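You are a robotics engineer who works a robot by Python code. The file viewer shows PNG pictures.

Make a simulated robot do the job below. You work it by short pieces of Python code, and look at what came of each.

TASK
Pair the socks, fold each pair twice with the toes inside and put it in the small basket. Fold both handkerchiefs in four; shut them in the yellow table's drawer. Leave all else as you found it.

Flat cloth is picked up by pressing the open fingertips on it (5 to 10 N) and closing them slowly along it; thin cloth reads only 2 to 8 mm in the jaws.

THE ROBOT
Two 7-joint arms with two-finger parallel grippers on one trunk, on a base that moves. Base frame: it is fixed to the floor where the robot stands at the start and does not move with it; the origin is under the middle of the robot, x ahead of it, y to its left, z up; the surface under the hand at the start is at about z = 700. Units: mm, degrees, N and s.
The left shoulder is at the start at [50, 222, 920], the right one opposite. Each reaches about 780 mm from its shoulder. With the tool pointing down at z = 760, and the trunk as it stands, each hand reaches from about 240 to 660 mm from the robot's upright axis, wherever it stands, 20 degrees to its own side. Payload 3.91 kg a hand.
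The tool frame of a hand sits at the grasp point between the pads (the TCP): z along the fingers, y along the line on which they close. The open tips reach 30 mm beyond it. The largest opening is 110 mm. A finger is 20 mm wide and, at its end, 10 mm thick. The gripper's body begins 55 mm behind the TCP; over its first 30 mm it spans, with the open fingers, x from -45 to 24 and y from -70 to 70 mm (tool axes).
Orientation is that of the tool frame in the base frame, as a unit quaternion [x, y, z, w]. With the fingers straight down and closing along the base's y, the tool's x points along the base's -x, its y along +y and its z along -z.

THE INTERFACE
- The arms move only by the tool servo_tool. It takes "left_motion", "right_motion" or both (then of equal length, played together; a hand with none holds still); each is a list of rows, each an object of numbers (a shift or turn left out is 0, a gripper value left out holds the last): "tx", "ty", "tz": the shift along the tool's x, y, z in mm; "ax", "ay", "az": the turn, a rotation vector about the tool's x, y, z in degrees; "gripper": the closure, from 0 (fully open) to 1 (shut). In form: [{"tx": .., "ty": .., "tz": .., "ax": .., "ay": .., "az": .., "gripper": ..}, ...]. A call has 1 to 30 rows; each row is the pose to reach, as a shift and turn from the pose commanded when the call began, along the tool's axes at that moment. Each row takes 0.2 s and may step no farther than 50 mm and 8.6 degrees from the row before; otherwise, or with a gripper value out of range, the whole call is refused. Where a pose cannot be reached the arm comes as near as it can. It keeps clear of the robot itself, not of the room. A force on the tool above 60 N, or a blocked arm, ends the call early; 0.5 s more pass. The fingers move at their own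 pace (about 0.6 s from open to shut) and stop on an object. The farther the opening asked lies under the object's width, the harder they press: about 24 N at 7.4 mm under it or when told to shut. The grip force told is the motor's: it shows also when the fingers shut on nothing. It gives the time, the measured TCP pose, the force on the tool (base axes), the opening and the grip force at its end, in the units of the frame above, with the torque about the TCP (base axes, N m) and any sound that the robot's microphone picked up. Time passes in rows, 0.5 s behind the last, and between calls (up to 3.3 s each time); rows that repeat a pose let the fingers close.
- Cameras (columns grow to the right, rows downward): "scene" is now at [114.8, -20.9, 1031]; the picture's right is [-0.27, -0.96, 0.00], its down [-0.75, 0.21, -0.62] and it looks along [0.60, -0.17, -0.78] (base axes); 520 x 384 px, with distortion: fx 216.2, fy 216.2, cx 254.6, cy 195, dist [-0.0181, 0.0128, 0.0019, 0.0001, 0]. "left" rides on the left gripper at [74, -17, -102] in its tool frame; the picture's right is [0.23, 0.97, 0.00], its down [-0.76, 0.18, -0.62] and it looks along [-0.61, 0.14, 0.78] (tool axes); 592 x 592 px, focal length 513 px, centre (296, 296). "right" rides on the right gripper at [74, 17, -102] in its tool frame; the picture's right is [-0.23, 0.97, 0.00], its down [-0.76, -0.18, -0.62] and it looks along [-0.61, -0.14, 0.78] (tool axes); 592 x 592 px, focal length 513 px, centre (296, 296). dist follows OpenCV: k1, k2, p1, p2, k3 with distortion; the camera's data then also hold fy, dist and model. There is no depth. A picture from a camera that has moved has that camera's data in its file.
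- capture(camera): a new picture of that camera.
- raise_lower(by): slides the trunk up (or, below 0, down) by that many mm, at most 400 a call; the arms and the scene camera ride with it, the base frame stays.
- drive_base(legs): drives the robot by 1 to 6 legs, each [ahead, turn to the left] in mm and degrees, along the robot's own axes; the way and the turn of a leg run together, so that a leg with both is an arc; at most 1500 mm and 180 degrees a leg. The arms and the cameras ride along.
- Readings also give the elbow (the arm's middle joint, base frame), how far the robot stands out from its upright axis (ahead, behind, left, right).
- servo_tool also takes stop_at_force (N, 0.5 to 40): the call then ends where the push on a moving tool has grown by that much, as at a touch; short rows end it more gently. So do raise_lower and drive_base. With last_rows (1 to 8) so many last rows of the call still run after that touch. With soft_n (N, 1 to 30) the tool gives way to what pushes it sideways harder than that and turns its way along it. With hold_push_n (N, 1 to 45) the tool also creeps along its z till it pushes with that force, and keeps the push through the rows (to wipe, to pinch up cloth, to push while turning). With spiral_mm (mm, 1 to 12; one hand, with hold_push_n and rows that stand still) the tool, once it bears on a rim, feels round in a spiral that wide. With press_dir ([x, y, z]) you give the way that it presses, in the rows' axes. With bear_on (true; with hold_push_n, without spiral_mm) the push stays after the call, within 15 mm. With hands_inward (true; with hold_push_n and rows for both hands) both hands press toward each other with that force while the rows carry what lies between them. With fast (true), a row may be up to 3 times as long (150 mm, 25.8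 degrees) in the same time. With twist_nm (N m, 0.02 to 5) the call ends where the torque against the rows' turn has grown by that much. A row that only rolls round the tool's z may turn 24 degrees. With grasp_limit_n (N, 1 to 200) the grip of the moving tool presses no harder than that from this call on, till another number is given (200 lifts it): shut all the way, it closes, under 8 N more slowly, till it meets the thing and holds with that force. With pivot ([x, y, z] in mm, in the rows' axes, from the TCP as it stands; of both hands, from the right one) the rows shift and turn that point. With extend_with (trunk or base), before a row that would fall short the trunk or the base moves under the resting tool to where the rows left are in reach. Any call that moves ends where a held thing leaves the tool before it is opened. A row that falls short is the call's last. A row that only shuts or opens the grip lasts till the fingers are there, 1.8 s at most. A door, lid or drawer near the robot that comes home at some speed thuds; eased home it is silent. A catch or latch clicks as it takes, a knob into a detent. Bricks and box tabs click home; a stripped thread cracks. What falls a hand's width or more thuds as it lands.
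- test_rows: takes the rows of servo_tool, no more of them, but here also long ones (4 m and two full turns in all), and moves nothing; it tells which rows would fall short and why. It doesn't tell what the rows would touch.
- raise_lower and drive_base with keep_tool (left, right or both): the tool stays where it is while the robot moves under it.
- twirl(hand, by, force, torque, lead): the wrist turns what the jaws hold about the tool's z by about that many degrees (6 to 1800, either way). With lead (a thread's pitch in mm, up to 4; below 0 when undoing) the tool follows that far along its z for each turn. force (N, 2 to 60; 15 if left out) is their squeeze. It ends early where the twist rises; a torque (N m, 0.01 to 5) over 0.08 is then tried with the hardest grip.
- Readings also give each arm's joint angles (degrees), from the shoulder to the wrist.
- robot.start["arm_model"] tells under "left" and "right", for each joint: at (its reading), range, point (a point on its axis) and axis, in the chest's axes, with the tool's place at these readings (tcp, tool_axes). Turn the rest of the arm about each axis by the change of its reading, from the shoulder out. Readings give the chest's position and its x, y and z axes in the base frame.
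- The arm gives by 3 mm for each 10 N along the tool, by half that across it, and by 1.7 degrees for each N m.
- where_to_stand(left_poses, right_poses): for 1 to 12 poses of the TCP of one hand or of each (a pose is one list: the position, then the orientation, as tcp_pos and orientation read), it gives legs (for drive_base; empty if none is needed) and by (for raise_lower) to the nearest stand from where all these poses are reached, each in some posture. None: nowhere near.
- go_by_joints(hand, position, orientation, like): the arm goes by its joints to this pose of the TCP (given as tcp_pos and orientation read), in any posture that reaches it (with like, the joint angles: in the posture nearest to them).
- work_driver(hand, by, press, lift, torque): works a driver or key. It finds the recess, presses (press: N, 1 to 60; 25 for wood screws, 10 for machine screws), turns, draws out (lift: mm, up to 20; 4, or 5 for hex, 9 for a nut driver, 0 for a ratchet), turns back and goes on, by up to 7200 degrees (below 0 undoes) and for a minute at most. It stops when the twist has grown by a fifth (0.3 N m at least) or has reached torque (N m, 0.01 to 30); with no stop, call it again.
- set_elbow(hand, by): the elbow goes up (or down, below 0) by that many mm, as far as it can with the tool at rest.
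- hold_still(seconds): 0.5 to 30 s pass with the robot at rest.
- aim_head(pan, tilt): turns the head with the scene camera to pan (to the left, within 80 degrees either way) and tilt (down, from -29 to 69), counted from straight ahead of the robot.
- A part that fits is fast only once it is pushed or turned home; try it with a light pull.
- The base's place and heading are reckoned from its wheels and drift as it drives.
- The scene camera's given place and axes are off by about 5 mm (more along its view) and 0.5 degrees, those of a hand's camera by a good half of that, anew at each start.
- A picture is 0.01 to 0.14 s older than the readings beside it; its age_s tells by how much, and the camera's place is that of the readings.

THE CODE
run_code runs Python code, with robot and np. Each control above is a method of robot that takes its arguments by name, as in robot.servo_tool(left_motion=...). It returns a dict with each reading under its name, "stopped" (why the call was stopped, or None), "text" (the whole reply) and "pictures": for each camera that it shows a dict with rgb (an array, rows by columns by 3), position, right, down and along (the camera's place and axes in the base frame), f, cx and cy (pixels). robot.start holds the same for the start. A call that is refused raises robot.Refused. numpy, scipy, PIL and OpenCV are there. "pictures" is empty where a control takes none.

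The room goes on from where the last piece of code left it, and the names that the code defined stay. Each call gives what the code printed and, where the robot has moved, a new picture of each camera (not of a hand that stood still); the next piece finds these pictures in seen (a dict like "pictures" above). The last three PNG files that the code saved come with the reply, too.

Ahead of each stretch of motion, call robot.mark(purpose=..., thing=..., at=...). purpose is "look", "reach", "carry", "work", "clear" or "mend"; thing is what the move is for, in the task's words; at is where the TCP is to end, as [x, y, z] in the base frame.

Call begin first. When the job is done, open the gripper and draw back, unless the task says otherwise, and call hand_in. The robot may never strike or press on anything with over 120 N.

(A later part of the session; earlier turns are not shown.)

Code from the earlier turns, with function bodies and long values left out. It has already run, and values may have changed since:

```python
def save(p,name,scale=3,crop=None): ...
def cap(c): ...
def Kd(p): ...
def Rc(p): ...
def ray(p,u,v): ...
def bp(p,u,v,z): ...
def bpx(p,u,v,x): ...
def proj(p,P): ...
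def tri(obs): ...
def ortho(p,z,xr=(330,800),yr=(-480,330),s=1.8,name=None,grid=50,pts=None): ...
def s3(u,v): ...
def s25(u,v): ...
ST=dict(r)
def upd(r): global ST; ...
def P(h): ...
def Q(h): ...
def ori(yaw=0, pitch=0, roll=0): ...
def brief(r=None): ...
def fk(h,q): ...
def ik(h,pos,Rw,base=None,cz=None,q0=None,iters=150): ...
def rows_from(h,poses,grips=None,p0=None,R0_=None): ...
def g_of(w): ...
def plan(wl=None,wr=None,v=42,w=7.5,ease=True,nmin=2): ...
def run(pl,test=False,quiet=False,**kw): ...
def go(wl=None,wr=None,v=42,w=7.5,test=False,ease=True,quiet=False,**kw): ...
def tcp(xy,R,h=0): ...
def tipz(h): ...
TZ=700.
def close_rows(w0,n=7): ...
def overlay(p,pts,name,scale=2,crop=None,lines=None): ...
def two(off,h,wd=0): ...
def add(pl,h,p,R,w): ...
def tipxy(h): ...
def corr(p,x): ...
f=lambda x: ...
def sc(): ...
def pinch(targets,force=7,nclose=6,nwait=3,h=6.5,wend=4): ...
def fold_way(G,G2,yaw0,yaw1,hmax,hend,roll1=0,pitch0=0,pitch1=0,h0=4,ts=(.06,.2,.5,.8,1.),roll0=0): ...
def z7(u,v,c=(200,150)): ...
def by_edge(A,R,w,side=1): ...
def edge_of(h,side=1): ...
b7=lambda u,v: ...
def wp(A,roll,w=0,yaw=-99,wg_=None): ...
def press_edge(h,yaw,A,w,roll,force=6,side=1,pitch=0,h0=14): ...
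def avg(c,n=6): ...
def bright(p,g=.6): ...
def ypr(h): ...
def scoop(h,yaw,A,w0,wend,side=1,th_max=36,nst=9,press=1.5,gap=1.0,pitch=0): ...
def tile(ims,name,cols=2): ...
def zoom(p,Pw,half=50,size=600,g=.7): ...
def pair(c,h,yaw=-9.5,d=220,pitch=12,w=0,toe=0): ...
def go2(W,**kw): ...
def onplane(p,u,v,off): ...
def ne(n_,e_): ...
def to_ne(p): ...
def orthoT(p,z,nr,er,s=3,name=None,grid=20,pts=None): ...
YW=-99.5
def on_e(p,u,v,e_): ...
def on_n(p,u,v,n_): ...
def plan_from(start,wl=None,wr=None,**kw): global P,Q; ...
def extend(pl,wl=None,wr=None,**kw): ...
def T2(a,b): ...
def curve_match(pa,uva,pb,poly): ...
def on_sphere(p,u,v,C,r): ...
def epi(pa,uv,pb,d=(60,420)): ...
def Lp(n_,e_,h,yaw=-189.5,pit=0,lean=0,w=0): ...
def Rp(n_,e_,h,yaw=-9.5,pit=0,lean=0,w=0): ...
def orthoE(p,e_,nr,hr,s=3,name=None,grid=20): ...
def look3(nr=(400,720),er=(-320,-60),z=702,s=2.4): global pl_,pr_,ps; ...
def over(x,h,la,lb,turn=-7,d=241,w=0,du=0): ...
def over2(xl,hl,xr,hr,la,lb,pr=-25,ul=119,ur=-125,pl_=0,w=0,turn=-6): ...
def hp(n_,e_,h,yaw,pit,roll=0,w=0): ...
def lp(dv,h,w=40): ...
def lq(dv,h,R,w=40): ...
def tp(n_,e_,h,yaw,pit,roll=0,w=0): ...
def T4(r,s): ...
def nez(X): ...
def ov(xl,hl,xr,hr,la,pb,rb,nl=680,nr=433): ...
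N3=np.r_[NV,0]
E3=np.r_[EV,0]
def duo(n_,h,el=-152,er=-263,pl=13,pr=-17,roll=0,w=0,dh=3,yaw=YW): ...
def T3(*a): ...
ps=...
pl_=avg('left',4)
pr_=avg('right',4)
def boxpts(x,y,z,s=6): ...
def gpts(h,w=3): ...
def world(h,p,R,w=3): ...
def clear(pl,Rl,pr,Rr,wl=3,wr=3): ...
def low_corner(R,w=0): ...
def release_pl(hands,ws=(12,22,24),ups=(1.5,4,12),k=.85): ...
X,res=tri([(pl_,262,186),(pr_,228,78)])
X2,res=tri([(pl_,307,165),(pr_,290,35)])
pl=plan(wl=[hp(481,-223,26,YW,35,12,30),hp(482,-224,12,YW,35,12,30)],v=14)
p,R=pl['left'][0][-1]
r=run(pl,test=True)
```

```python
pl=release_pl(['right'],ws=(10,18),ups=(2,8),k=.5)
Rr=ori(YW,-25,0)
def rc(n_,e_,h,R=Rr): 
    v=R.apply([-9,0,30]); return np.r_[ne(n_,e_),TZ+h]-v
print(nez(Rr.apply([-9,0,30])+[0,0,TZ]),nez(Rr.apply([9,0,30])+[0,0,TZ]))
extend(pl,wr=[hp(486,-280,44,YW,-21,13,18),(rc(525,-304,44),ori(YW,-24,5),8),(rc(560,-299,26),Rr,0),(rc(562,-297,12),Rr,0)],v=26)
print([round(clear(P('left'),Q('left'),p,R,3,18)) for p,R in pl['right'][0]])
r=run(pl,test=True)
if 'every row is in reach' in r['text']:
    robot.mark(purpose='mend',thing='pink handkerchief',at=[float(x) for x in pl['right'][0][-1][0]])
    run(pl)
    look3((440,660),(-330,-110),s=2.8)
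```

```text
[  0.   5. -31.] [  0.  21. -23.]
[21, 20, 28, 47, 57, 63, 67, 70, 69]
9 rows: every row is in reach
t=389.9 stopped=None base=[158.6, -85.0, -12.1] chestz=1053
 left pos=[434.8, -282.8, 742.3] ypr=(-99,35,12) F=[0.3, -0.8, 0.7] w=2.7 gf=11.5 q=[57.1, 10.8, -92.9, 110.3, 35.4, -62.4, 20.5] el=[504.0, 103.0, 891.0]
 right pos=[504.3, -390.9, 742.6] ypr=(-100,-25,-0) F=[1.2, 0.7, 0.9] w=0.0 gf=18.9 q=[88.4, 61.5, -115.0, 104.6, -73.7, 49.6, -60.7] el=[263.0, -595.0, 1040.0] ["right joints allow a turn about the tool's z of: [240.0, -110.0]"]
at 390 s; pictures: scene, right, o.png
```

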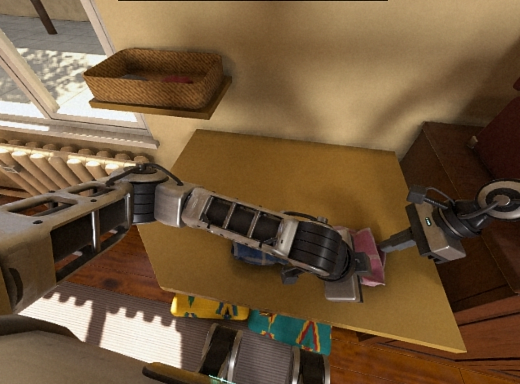

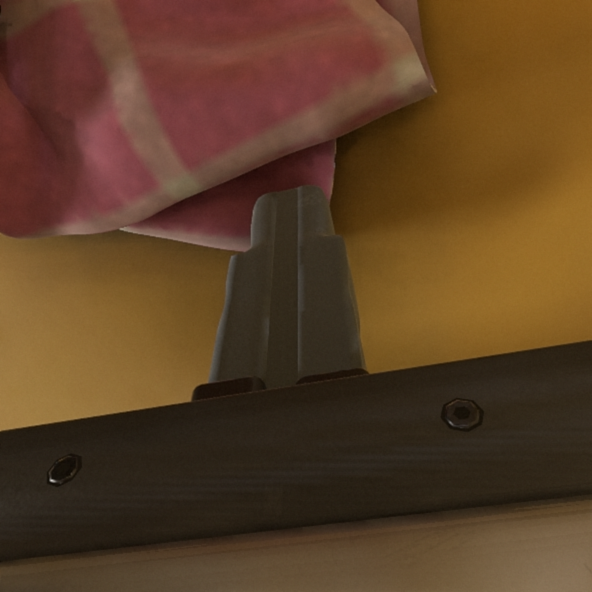

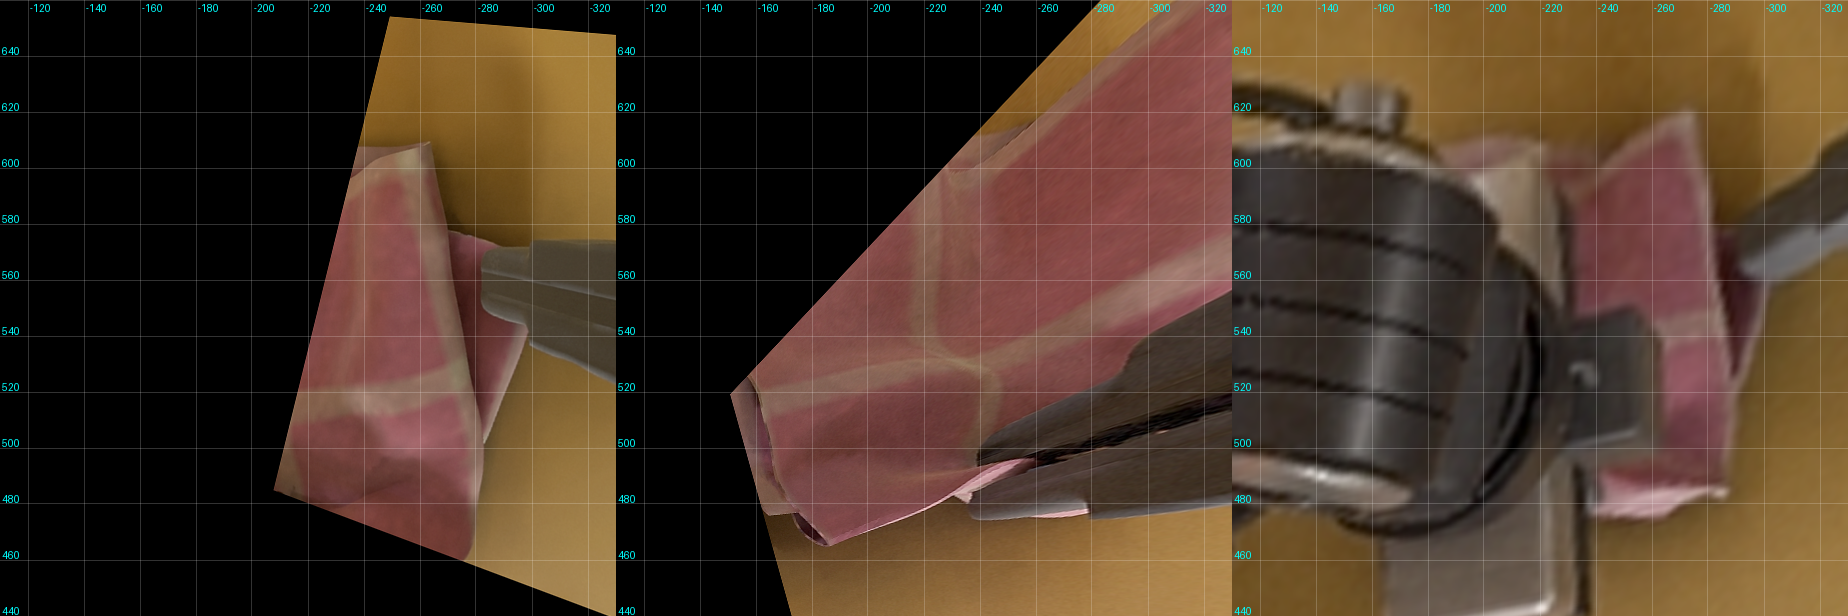

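```python
R=Q('right');pz=R.inv().apply([0,0,-1])
poses=[(rc(562,-297,5),Rr),(rc(562,-297,1),Rr),(rc(562,-297,.9),Rr),(rc(562,-297,.8),Rr)]
for f in(.12,.35,.6,.82,.96,1): poses.append((rc(562+35*f,-297+20*f,.8),Rr))
robot.mark(purpose='mend',thing='pink handkerchief',at=[float(x) for x in poses[-1][0]])
r=upd(robot.servo_tool(right_motion=rows_from('right',poses),hold_push_n=5,press_dir=[float(a) for a in pz]));brief(r)
print(nez(P('right')+Q('right').apply([-9,0,30])))
look3((440,660),(-330,-110),s=2.8)
```

```text
t=392.4 stopped=None base=[158.6, -85.0, -12.1] chestz=1053
 left pos=[434.7, -282.7, 742.2] ypr=(-100,35,12) F=[0.5, -0.9, 0.7] w=2.7 gf=11.0 q=[57.1, 10.8, -92.9, 110.2, 35.4, -62.4, 20.5] el=[504.0, 103.0, 891.0]
 right pos=[542.4, -376.0, 733.7] ypr=(-99,-25,0) F=[-0.4, -1.2, 4.1] w=0.0 gf=18.6 q=[86.0, 53.3, -112.8, 96.2, -71.4, 49.8, -61.4] el=[301.0, -578.0, 1032.0] ["right joints allow a turn about the tool's z of: [250.0, -110.0]"]
[ 597. -277.    3.]
at 392 s; pictures: scene, right, o.png
```

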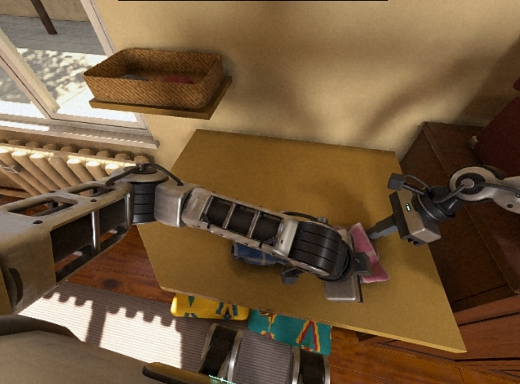

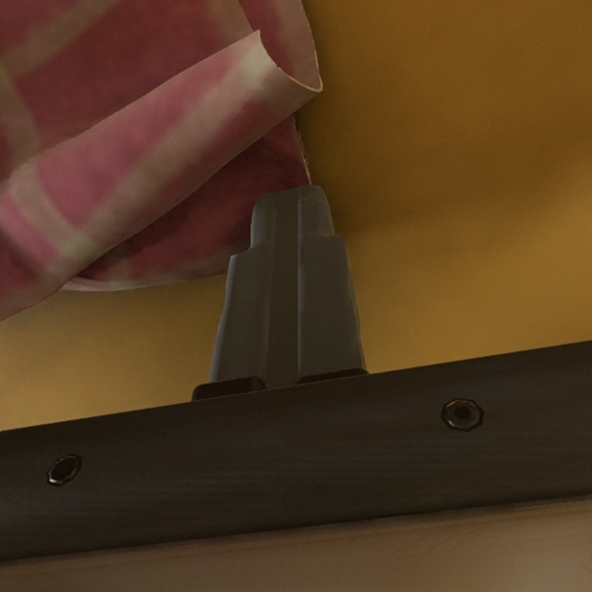

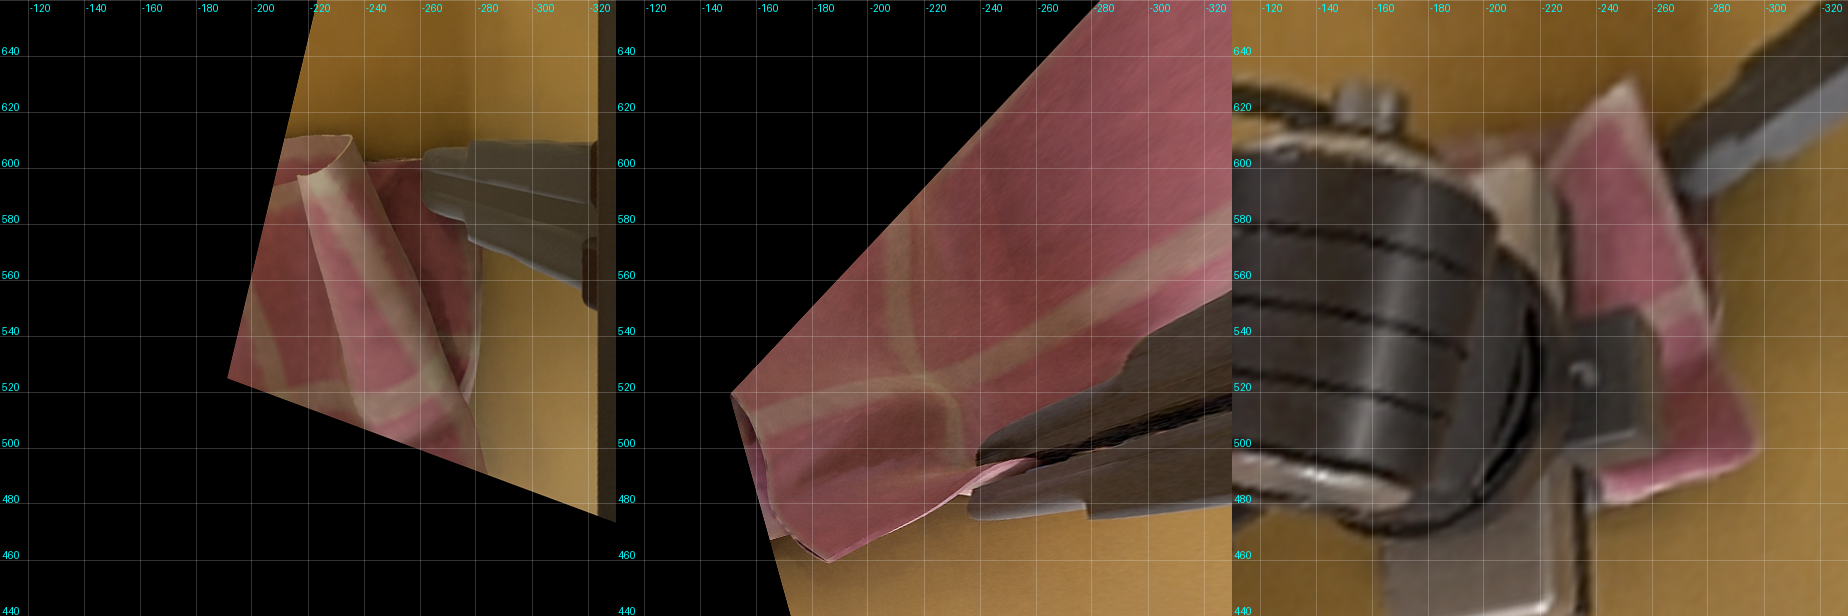

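```python
pl=release_pl(['left'],ws=(12,22,26),ups=(1,3,10),k=.3)
extend(pl,wl=[hp(482,-205,50,YW,30,12,30),hp(500,-165,105,YW,20,8,30)],v=30)
r=run(pl,test=True)
if 'every row is in reach' in r['text']:
    robot.mark(purpose='clear',thing='pink handkerchief',at=[float(x) for x in pl['left'][0][-1][0]])
    run(pl)
    look3((440,660),(-330,-110),s=2.8)
```

```text
8 rows: every row is in reach
t=394.9 stopped=None base=[158.6, -85.0, -12.1] chestz=1054
 left pos=[463.5, -235.2, 836.0] ypr=(-100,20,8) F=[-0.1, 0.6, -0.1] w=29.8 gf=0.2 q=[73.0, 12.2, -83.3, 114.9, 63.6, -82.0, 14.2] el=[540.0, 103.0, 970.0]
 right pos=[542.6, -375.9, 733.7] ypr=(-99,-25,0) F=[-0.5, -1.2, 4.4] w=0.0 gf=18.4 q=[85.8, 53.3, -112.8, 96.1, -71.5, 49.7, -61.5] el=[301.0, -578.0, 1032.0] ["left joints allow a turn about the tool's z of: [200.0, -180.0]"]
at 395 s; pictures: scene, left, o.png
```

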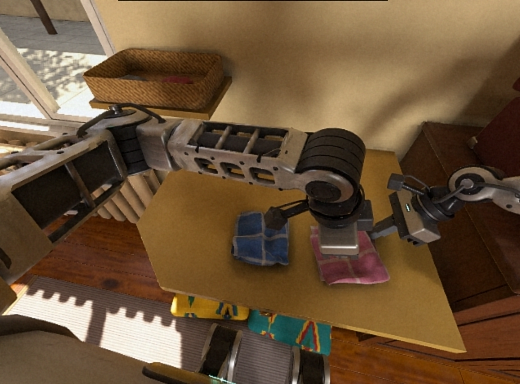

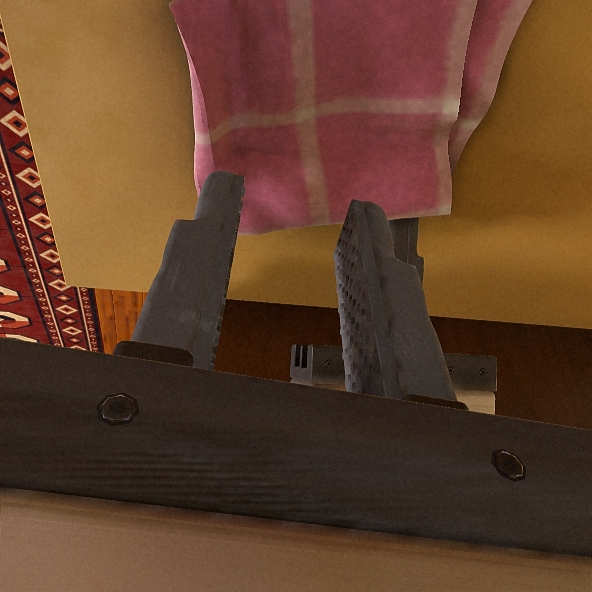

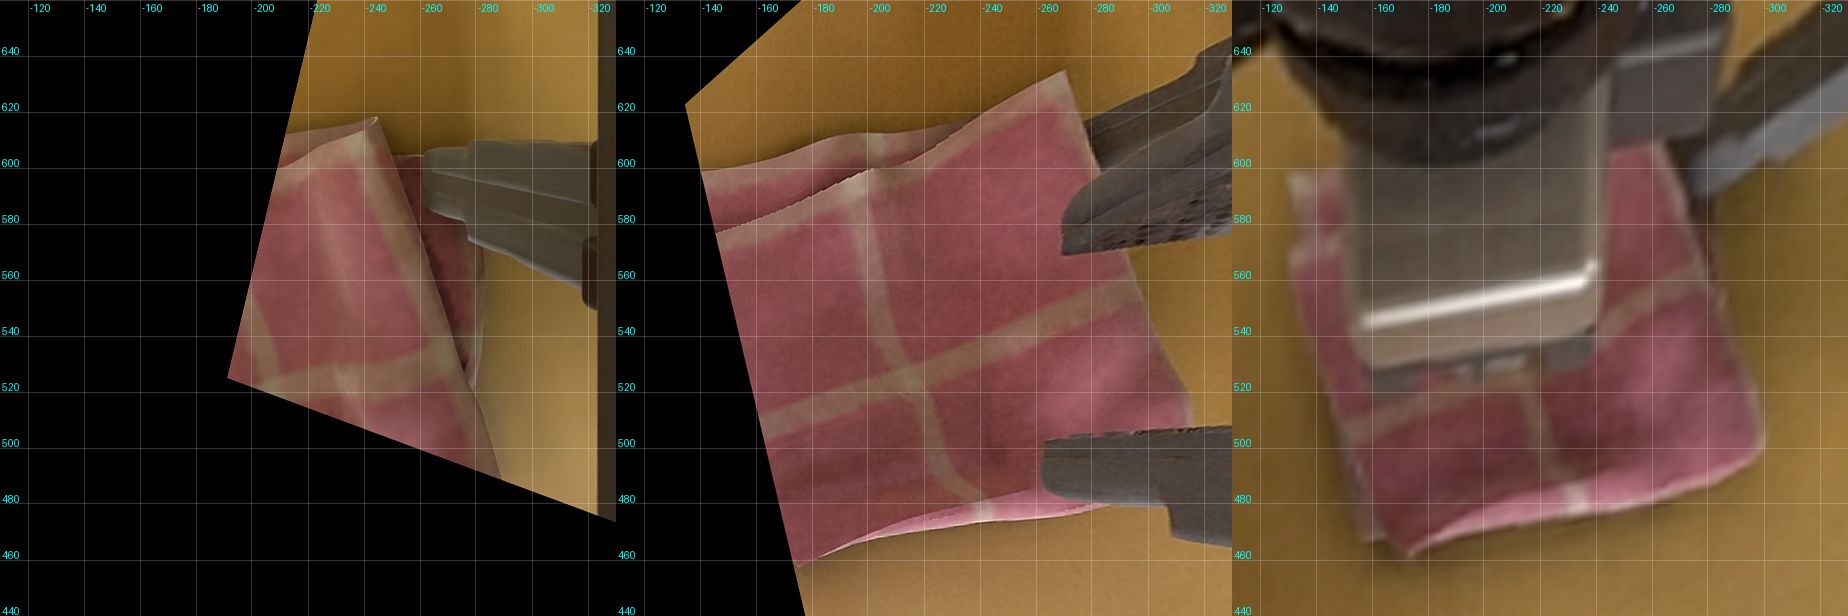

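```python
W=[hp(490,-225,70,YW,32,16,32),hp(490,-268,40,YW,38,20,32),hp(492,-272,9,YW,38,20,32),hp(466,-270,10,YW,38,10,0)]
for p,R,w in W: print(round(clear(p,R,P('right'),Q('right'),w)),ik('left',p,R),'cam low',round(R.apply(boxpts((55,95),(-39,5),(-130,-92)))[:,2].min()+p[2]-TZ),nez(p+R.apply([95,-17,-130])).round())
go(W,test=True)
save(bright(ps,.8),'s.png',10,(300,215,410,295))
```

```text
55 (array([ 65.,   7., -90., 114.,  40., -73.,  25.]), 0.1, 0.0, array([522.,  80., 929.])) cam low 115 [430. -65. 151.]
30 (array([ 59.,   2., -94., 106.,  26., -67.,  30.]), 0.0, 0.0, array([501.,  57., 899.])) cam low 67 [ 419. -104.  102.]
46 (array([ 56.,   1., -96., 102.,  23., -63.,  30.]), 0.1, 0.0, array([491.,  58., 884.])) cam low 36 [ 421. -108.   71.]
44 (array([ 55.,   3., -93., 103.,  35., -59.,  21.]), 0.0, 0.0, array([493.,  68., 884.])) cam low 47 [ 421. -100.   80.]
7 rows: every row is in reach
at 395 s; pictures: scene, s.png
```

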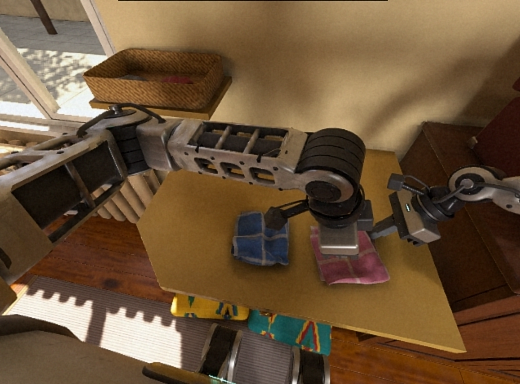

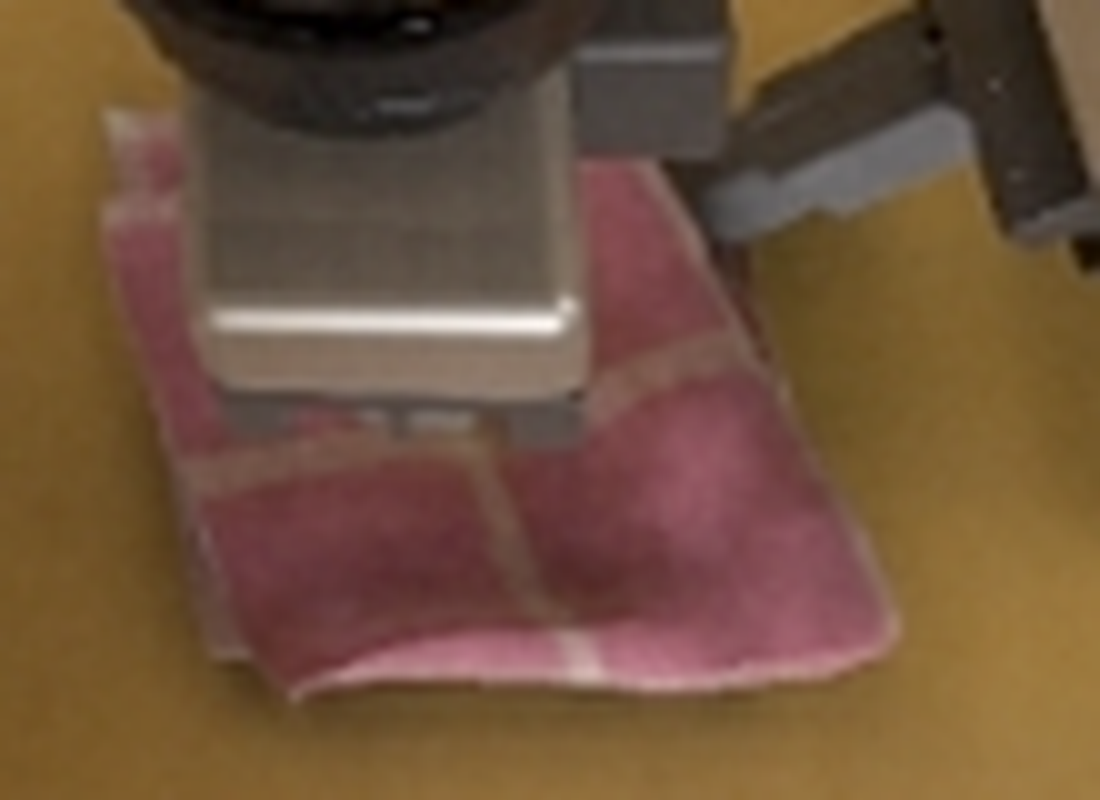

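```python
W=[hp(490,-228,72,YW,32,16,32),hp(488,-268,42,YW,38,20,32)]
robot.mark(purpose='mend',thing='pink handkerchief',at=[float(x) for x in W[-1][0]])
pl0=pl_
go(W,v=28)
look3((440,660),(-330,-110),s=2.8)
save(bright(pl_,.7),'a.png',3,(150,0,592,340))
```

```text
t=396.5 stopped=None base=[158.6, -85.0, -12.1] chestz=1054
 left pos=[429.7, -326.8, 770.1] ypr=(-100,38,20) F=[-0.5, 0.1, -0.6] w=32.6 gf=0.1 q=[58.3, 1.9, -93.8, 107.2, 25.3, -67.4, 29.9] el=[499.0, 56.9, 896.0]
 right pos=[542.6, -375.9, 733.7] ypr=(-99,-25,0) F=[-0.2, -1.3, 4.2] w=0.0 gf=19.1 q=[85.8, 53.3, -112.8, 96.1, -71.5, 49.7, -61.5] el=[301.0, -578.0, 1032.0] ["left joints allow a turn about the tool's z of: [270.0, -110.0]"]
at 397 s; pictures: scene, left, o.png, a.png
```

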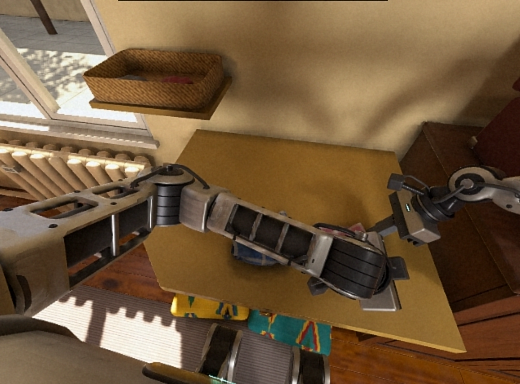

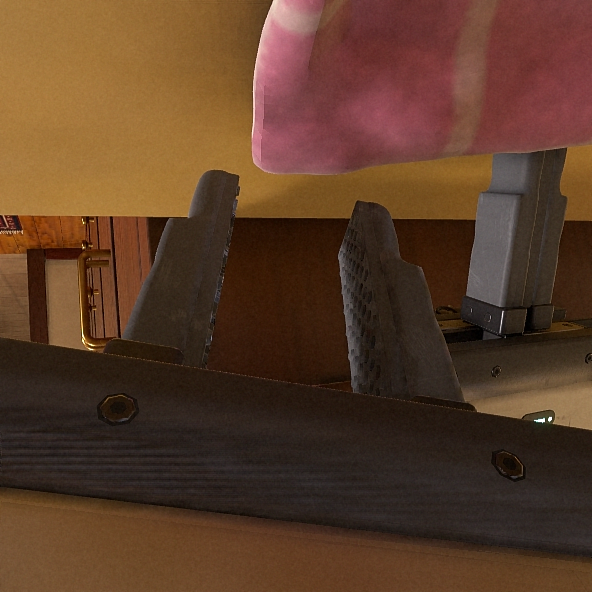

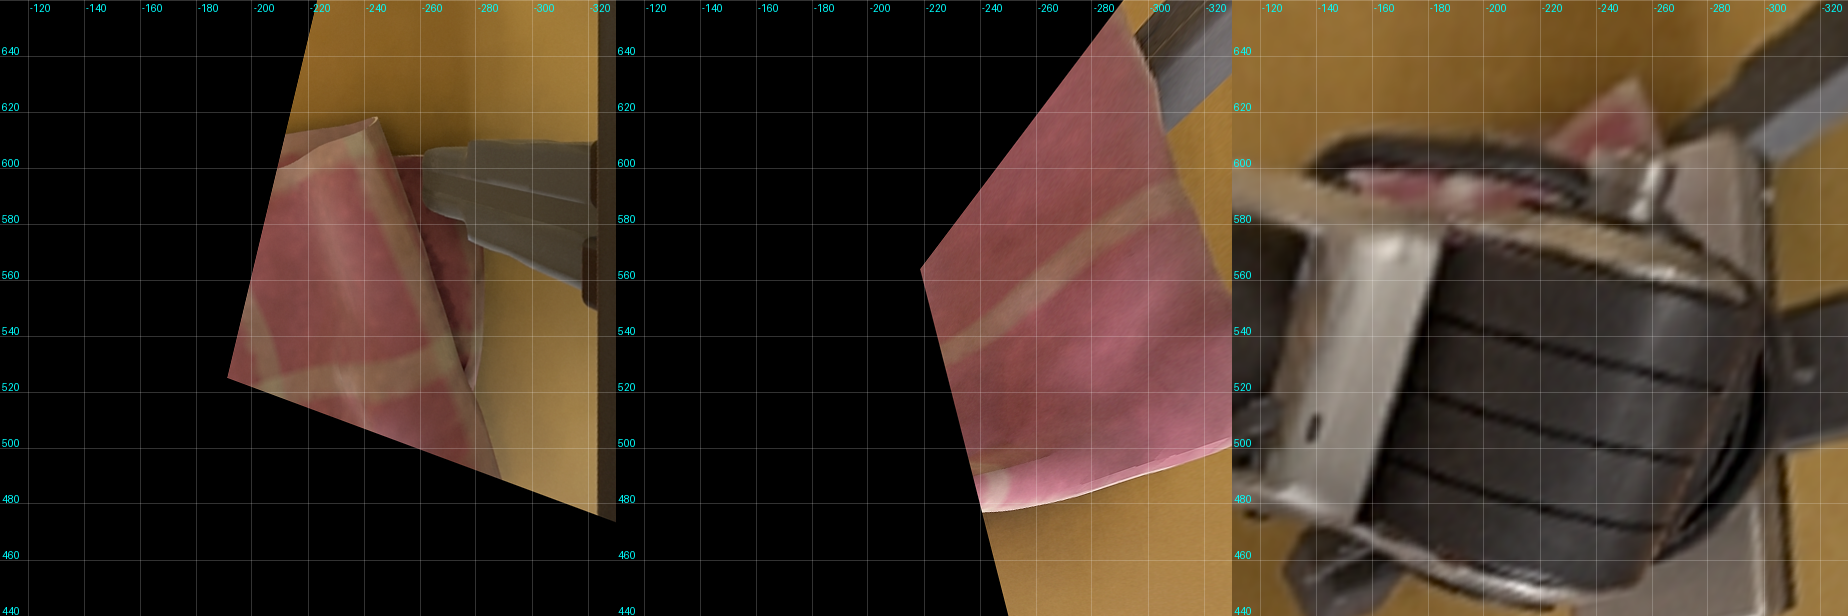

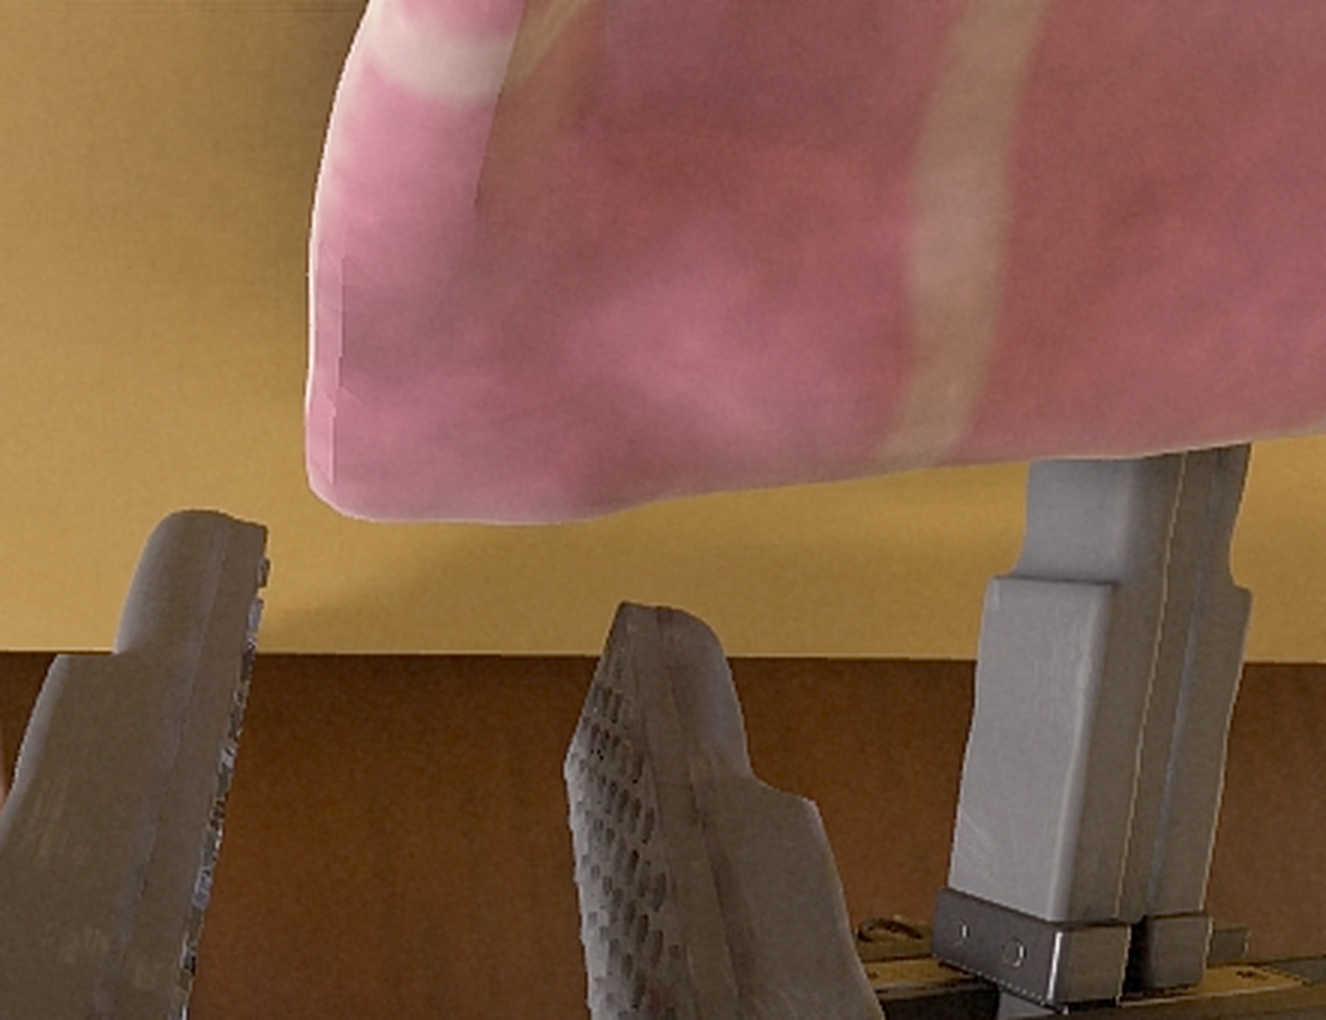

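```python
for a in([(pl_,257,168),(ps,389.5,278.5)],[(pl_,290,20),(pl0,205,141)],[(pl_,460,150),(pl0,320,224)],[(pl_,253,90),(ps,372,283.7)]):
    X,res=tri(a);print(nez(X),res)
print(nez(edge_of('left',1)),nez(edge_of('left',-1)))
```

```text
[ 487. -287.   26.] [array([3.8, 1. ]), array([0.2, 0.7])]
[ 478. -234.   11.] [array([ 1.4, -3.2]), array([-0.6,  1.4])]
[ 545. -259.   30.] [array([-3.2,  5.3]), array([ 1.6, -3.1])]
[ 474. -254.   19.] [array([-1.1, -0.3]), array([-0. , -0.2])]
[ 503. -265.   52.] [ 473. -272.   43.]
at 397 s; pictures: none, as the robot has not moved
```

```python
pl=plan(wl=[hp(486,-270,28,YW,38,20,32),hp(486,-271,13,YW,38,20,32)],v=14)
p,R=pl['left'][0][-1]
for w,dn in((22,-1),(12,-2),(0,-3),(0,-3)): add(pl,'left',p+N3*dn,R,w)
extend(pl,wl=[hp(464,-270,9,YW-6,38,12,0)],v=8)
print([round(clear(p,R,P('right'),Q('right'),26)) for p,R in pl['left'][0]])
r=run(pl,test=True)
if 'every row is in reach' in r['text']:
    robot.mark(purpose='mend',thing='pink handkerchief',at=[float(x) for x in pl['left'][0][-1][0]])
    run(pl)
    look3((440,660),(-330,-110),s=2.8)
```

```text
[33, 40, 46, 48, 49, 49, 50, 50, 50, 46, 43, 41]
12 rows: every row is in reach
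t=400.0 stopped=None base=[158.6, -85.0, -12.1] chestz=1054
 left pos=[414.7, -323.8, 738.3] ypr=(-105,38,12) F=[3.7, -1.6, -0.3] w=4.2 gf=6.0 q=[59.4, 4.2, -96.7, 103.4, 37.1, -54.6, 19.5] el=[504.0, 68.0, 900.0]
 right pos=[542.0, -375.6, 733.6] ypr=(-99,-25,-0) F=[-2.2, -0.9, 4.9] w=0.0 gf=19.0 q=[85.9, 53.3, -112.8, 96.2, -71.4, 49.9, -61.5] el=[301.0, -578.0, 1032.0] ["left joints allow a turn about the tool's z of: [280.0, -140.0]"]
at 400 s; pictures: scene, left, o.png
```

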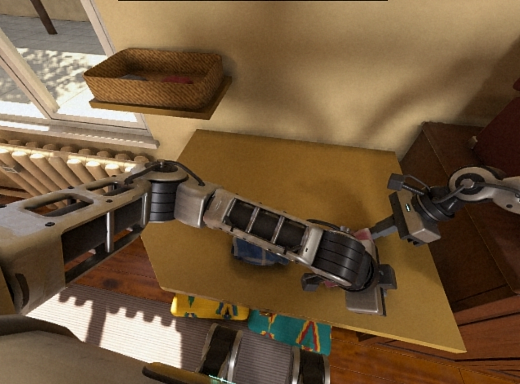

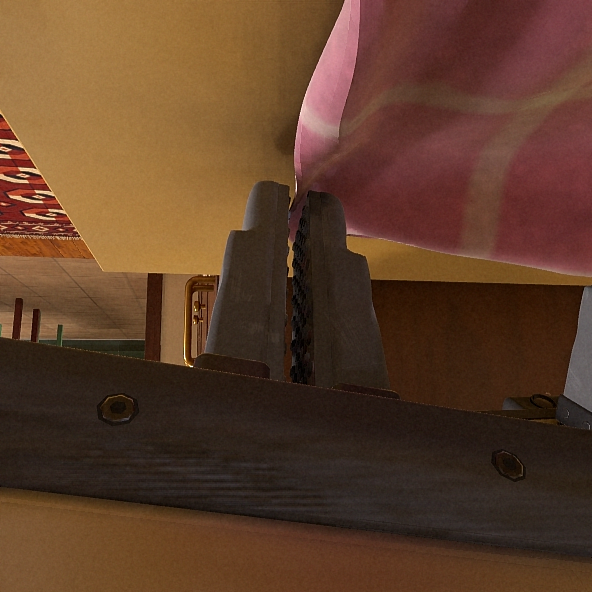

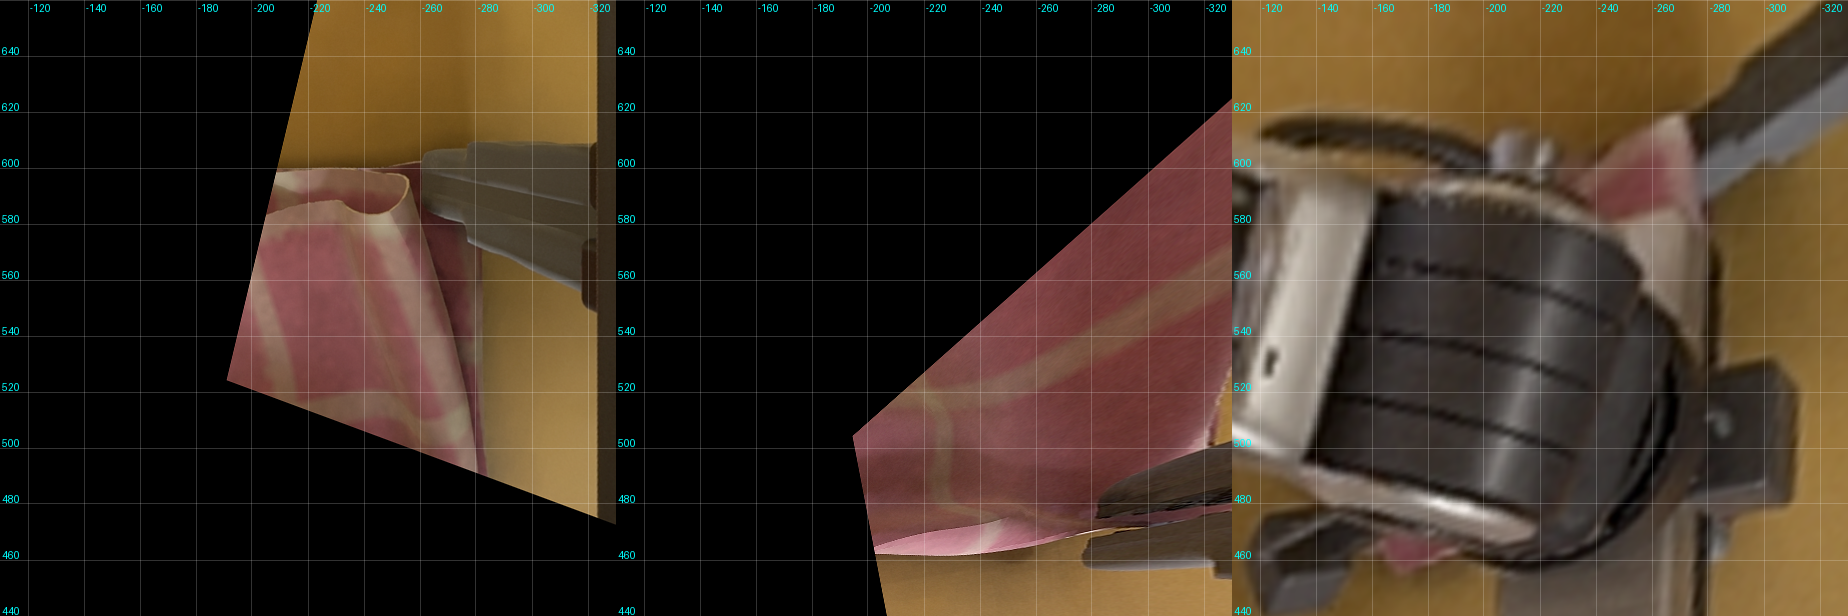

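```python
pl=release_pl(['left'],ws=(12,22,26),ups=(1,3,10),k=.6)
p0=P('right');R0r=Q('right')
pl['right']=([(p0+[0,0,3],R0r),(p0+[0,0,7]-E3*3,R0r),(p0+[0,0,15]-E3*9,R0r)],[None]*3)
extend(pl,wl=[hp(458,-250,52,YW-4,34,10,30),hp(470,-140,125,YW,22,8,40),hp(480,40,150,YW,10,8,45)],wr=[hp(590,-296,55,YW,-21,2,0),hp(560,-298,120,YW,-15,6,20),hp(530,-295,150,YW,-12,8,40)],v=42)
print([round(clear(a[0],a[1],b[0],b[1],26,10)) for a,b in zip(pl['left'][0],pl['right'][0])])
r=run(pl,test=True)
if 'every row is in reach' in r['text']:
    robot.mark(purpose='clear',thing='pink handkerchief',at=[float(x) for x in pl['left'][0][-1][0]])
    run(pl)
    ps=avg('scene',5)
    orthoT(bright(ps,.8),706,(420,660),(-330,100),3.5,'o.png')
```

```text
[41, 44, 49, 57, 76, 73, 81, 103, 134, 167, 201, 230, 242]
13 rows: every row is in reach
t=403.2 stopped=None base=[158.6, -85.0, -12.1] chestz=1054
 left pos=[477.0, -34.4, 881.6] ypr=(-100,10,8) F=[0.8, -0.6, -0.1] w=45.1 gf=0.2 q=[82.3, 49.3, -78.5, 140.6, 82.9, -88.1, 3.2] el=[501.0, 284.0, 1029.0]
 right pos=[469.3, -383.5, 879.1] ypr=(-99,-12,8) F=[1.2, -0.7, 0.8] w=40.0 gf=0.0 q=[110.9, 69.2, -111.3, 127.7, -85.0, 69.9, -34.9] el=[219.0, -605.0, 1091.0] ["left joints allow a turn about the tool's z of: [170.0, -170.0]", "right joints allow a turn about the tool's z of: [200.0, -130.0]"]
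at 403 s; pictures: scene, right, left, o.png
```

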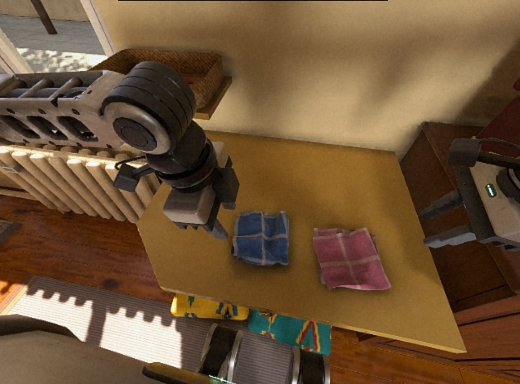

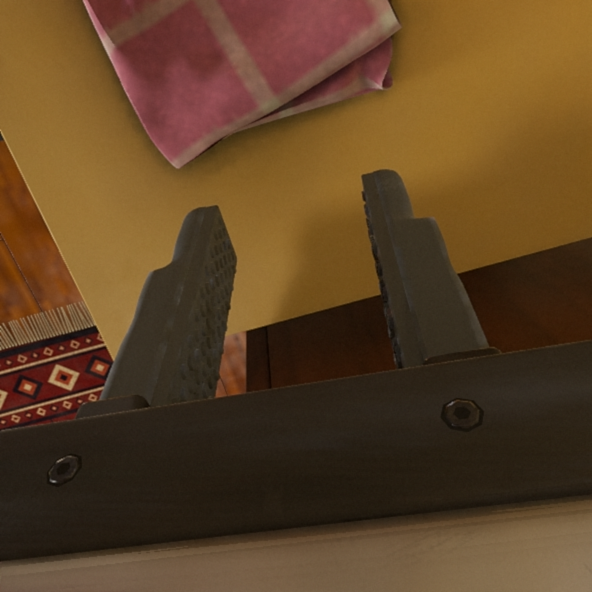

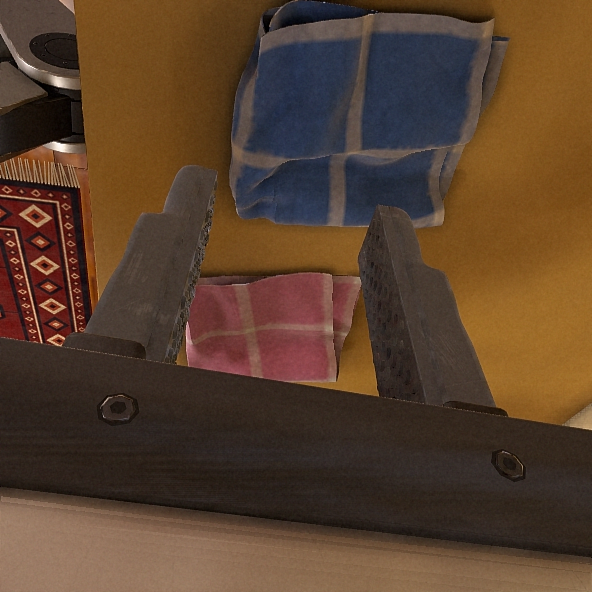

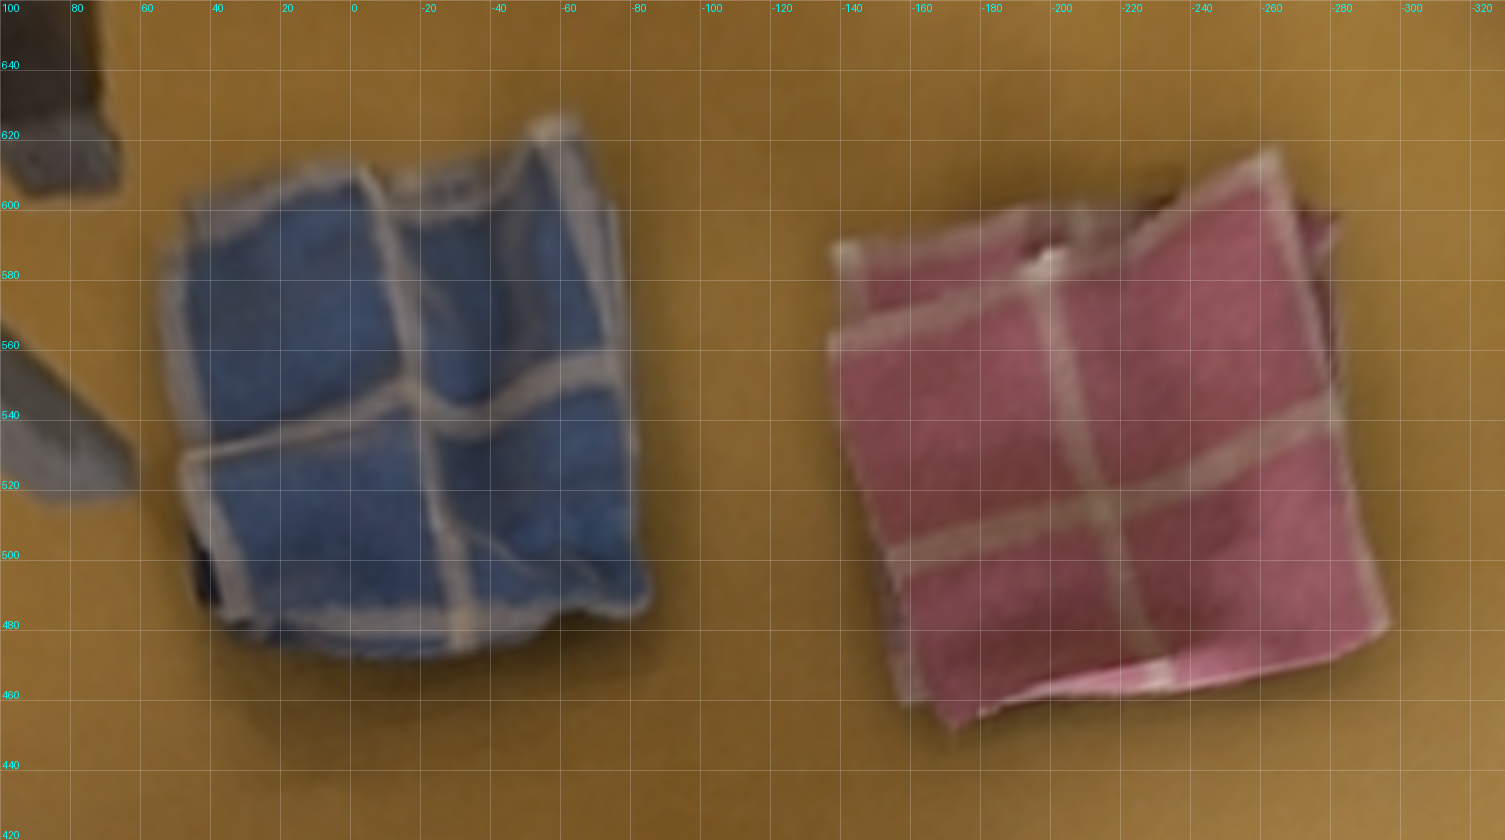

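```python
ps_near=ps;pl_near=avg('left',4);pr_near=avg('right',4)
robot.mark(purpose='reach',thing="yellow table's drawer",at=[380.,-114.,613.])
r=upd(robot.drive_base(legs=[[-258,2.6]]));brief(r)
r=upd(robot.aim_head(pan=0,tilt=45));brief(r)
ps=avg('scene',6);save(bright(ps,.7),'s.png',3)
b=ST['robot x, y, heading'];print(to_ne(b[:2]))
```

```text
t=405.3 stopped=None base=[-94.7, -40.0, -9.2] chestz=1054
 left pos=[220.9, 30.1, 881.6] ypr=(-97,10,8) F=[-0.5, 1.3, -1.4] w=45.1 gf=0.1 q=[82.3, 49.3, -78.5, 140.6, 82.8, -88.1, 3.3] el=[229.0, 350.0, 1029.0]
 right pos=[231.2, -318.8, 879.2] ypr=(-97,-12,8) F=[0.8, 0.0, -0.4] w=40.0 gf=0.0 q=[110.9, 69.2, -111.3, 127.7, -85.0, 69.9, -34.9] el=[-7.0, -553.0, 1091.0] 
t=406.4 stopped=None base=[-93.0, -38.5, -9.1] chestz=1054
 left pos=[220.4, 30.2, 881.5] ypr=(-97,10,8) F=[-0.3, 1.3, -1.5] w=45.1 gf=0.0 q=[82.3, 49.3, -78.5, 140.6, 82.8, -88.1, 3.3] el=[229.0, 350.0, 1029.0]
 right pos=[230.7, -318.6, 879.0] ypr=(-97,-12,8) F=[0.9, -0.1, -0.5] w=40.0 gf=0.1 q=[110.9, 69.2, -111.3, 127.7, -85.0, 69.9, -34.9] el=[-7.0, -553.0, 1091.0] 
[-85.3734  -53.31755]
at 406 s; pictures: scene, right, left, s.png
```

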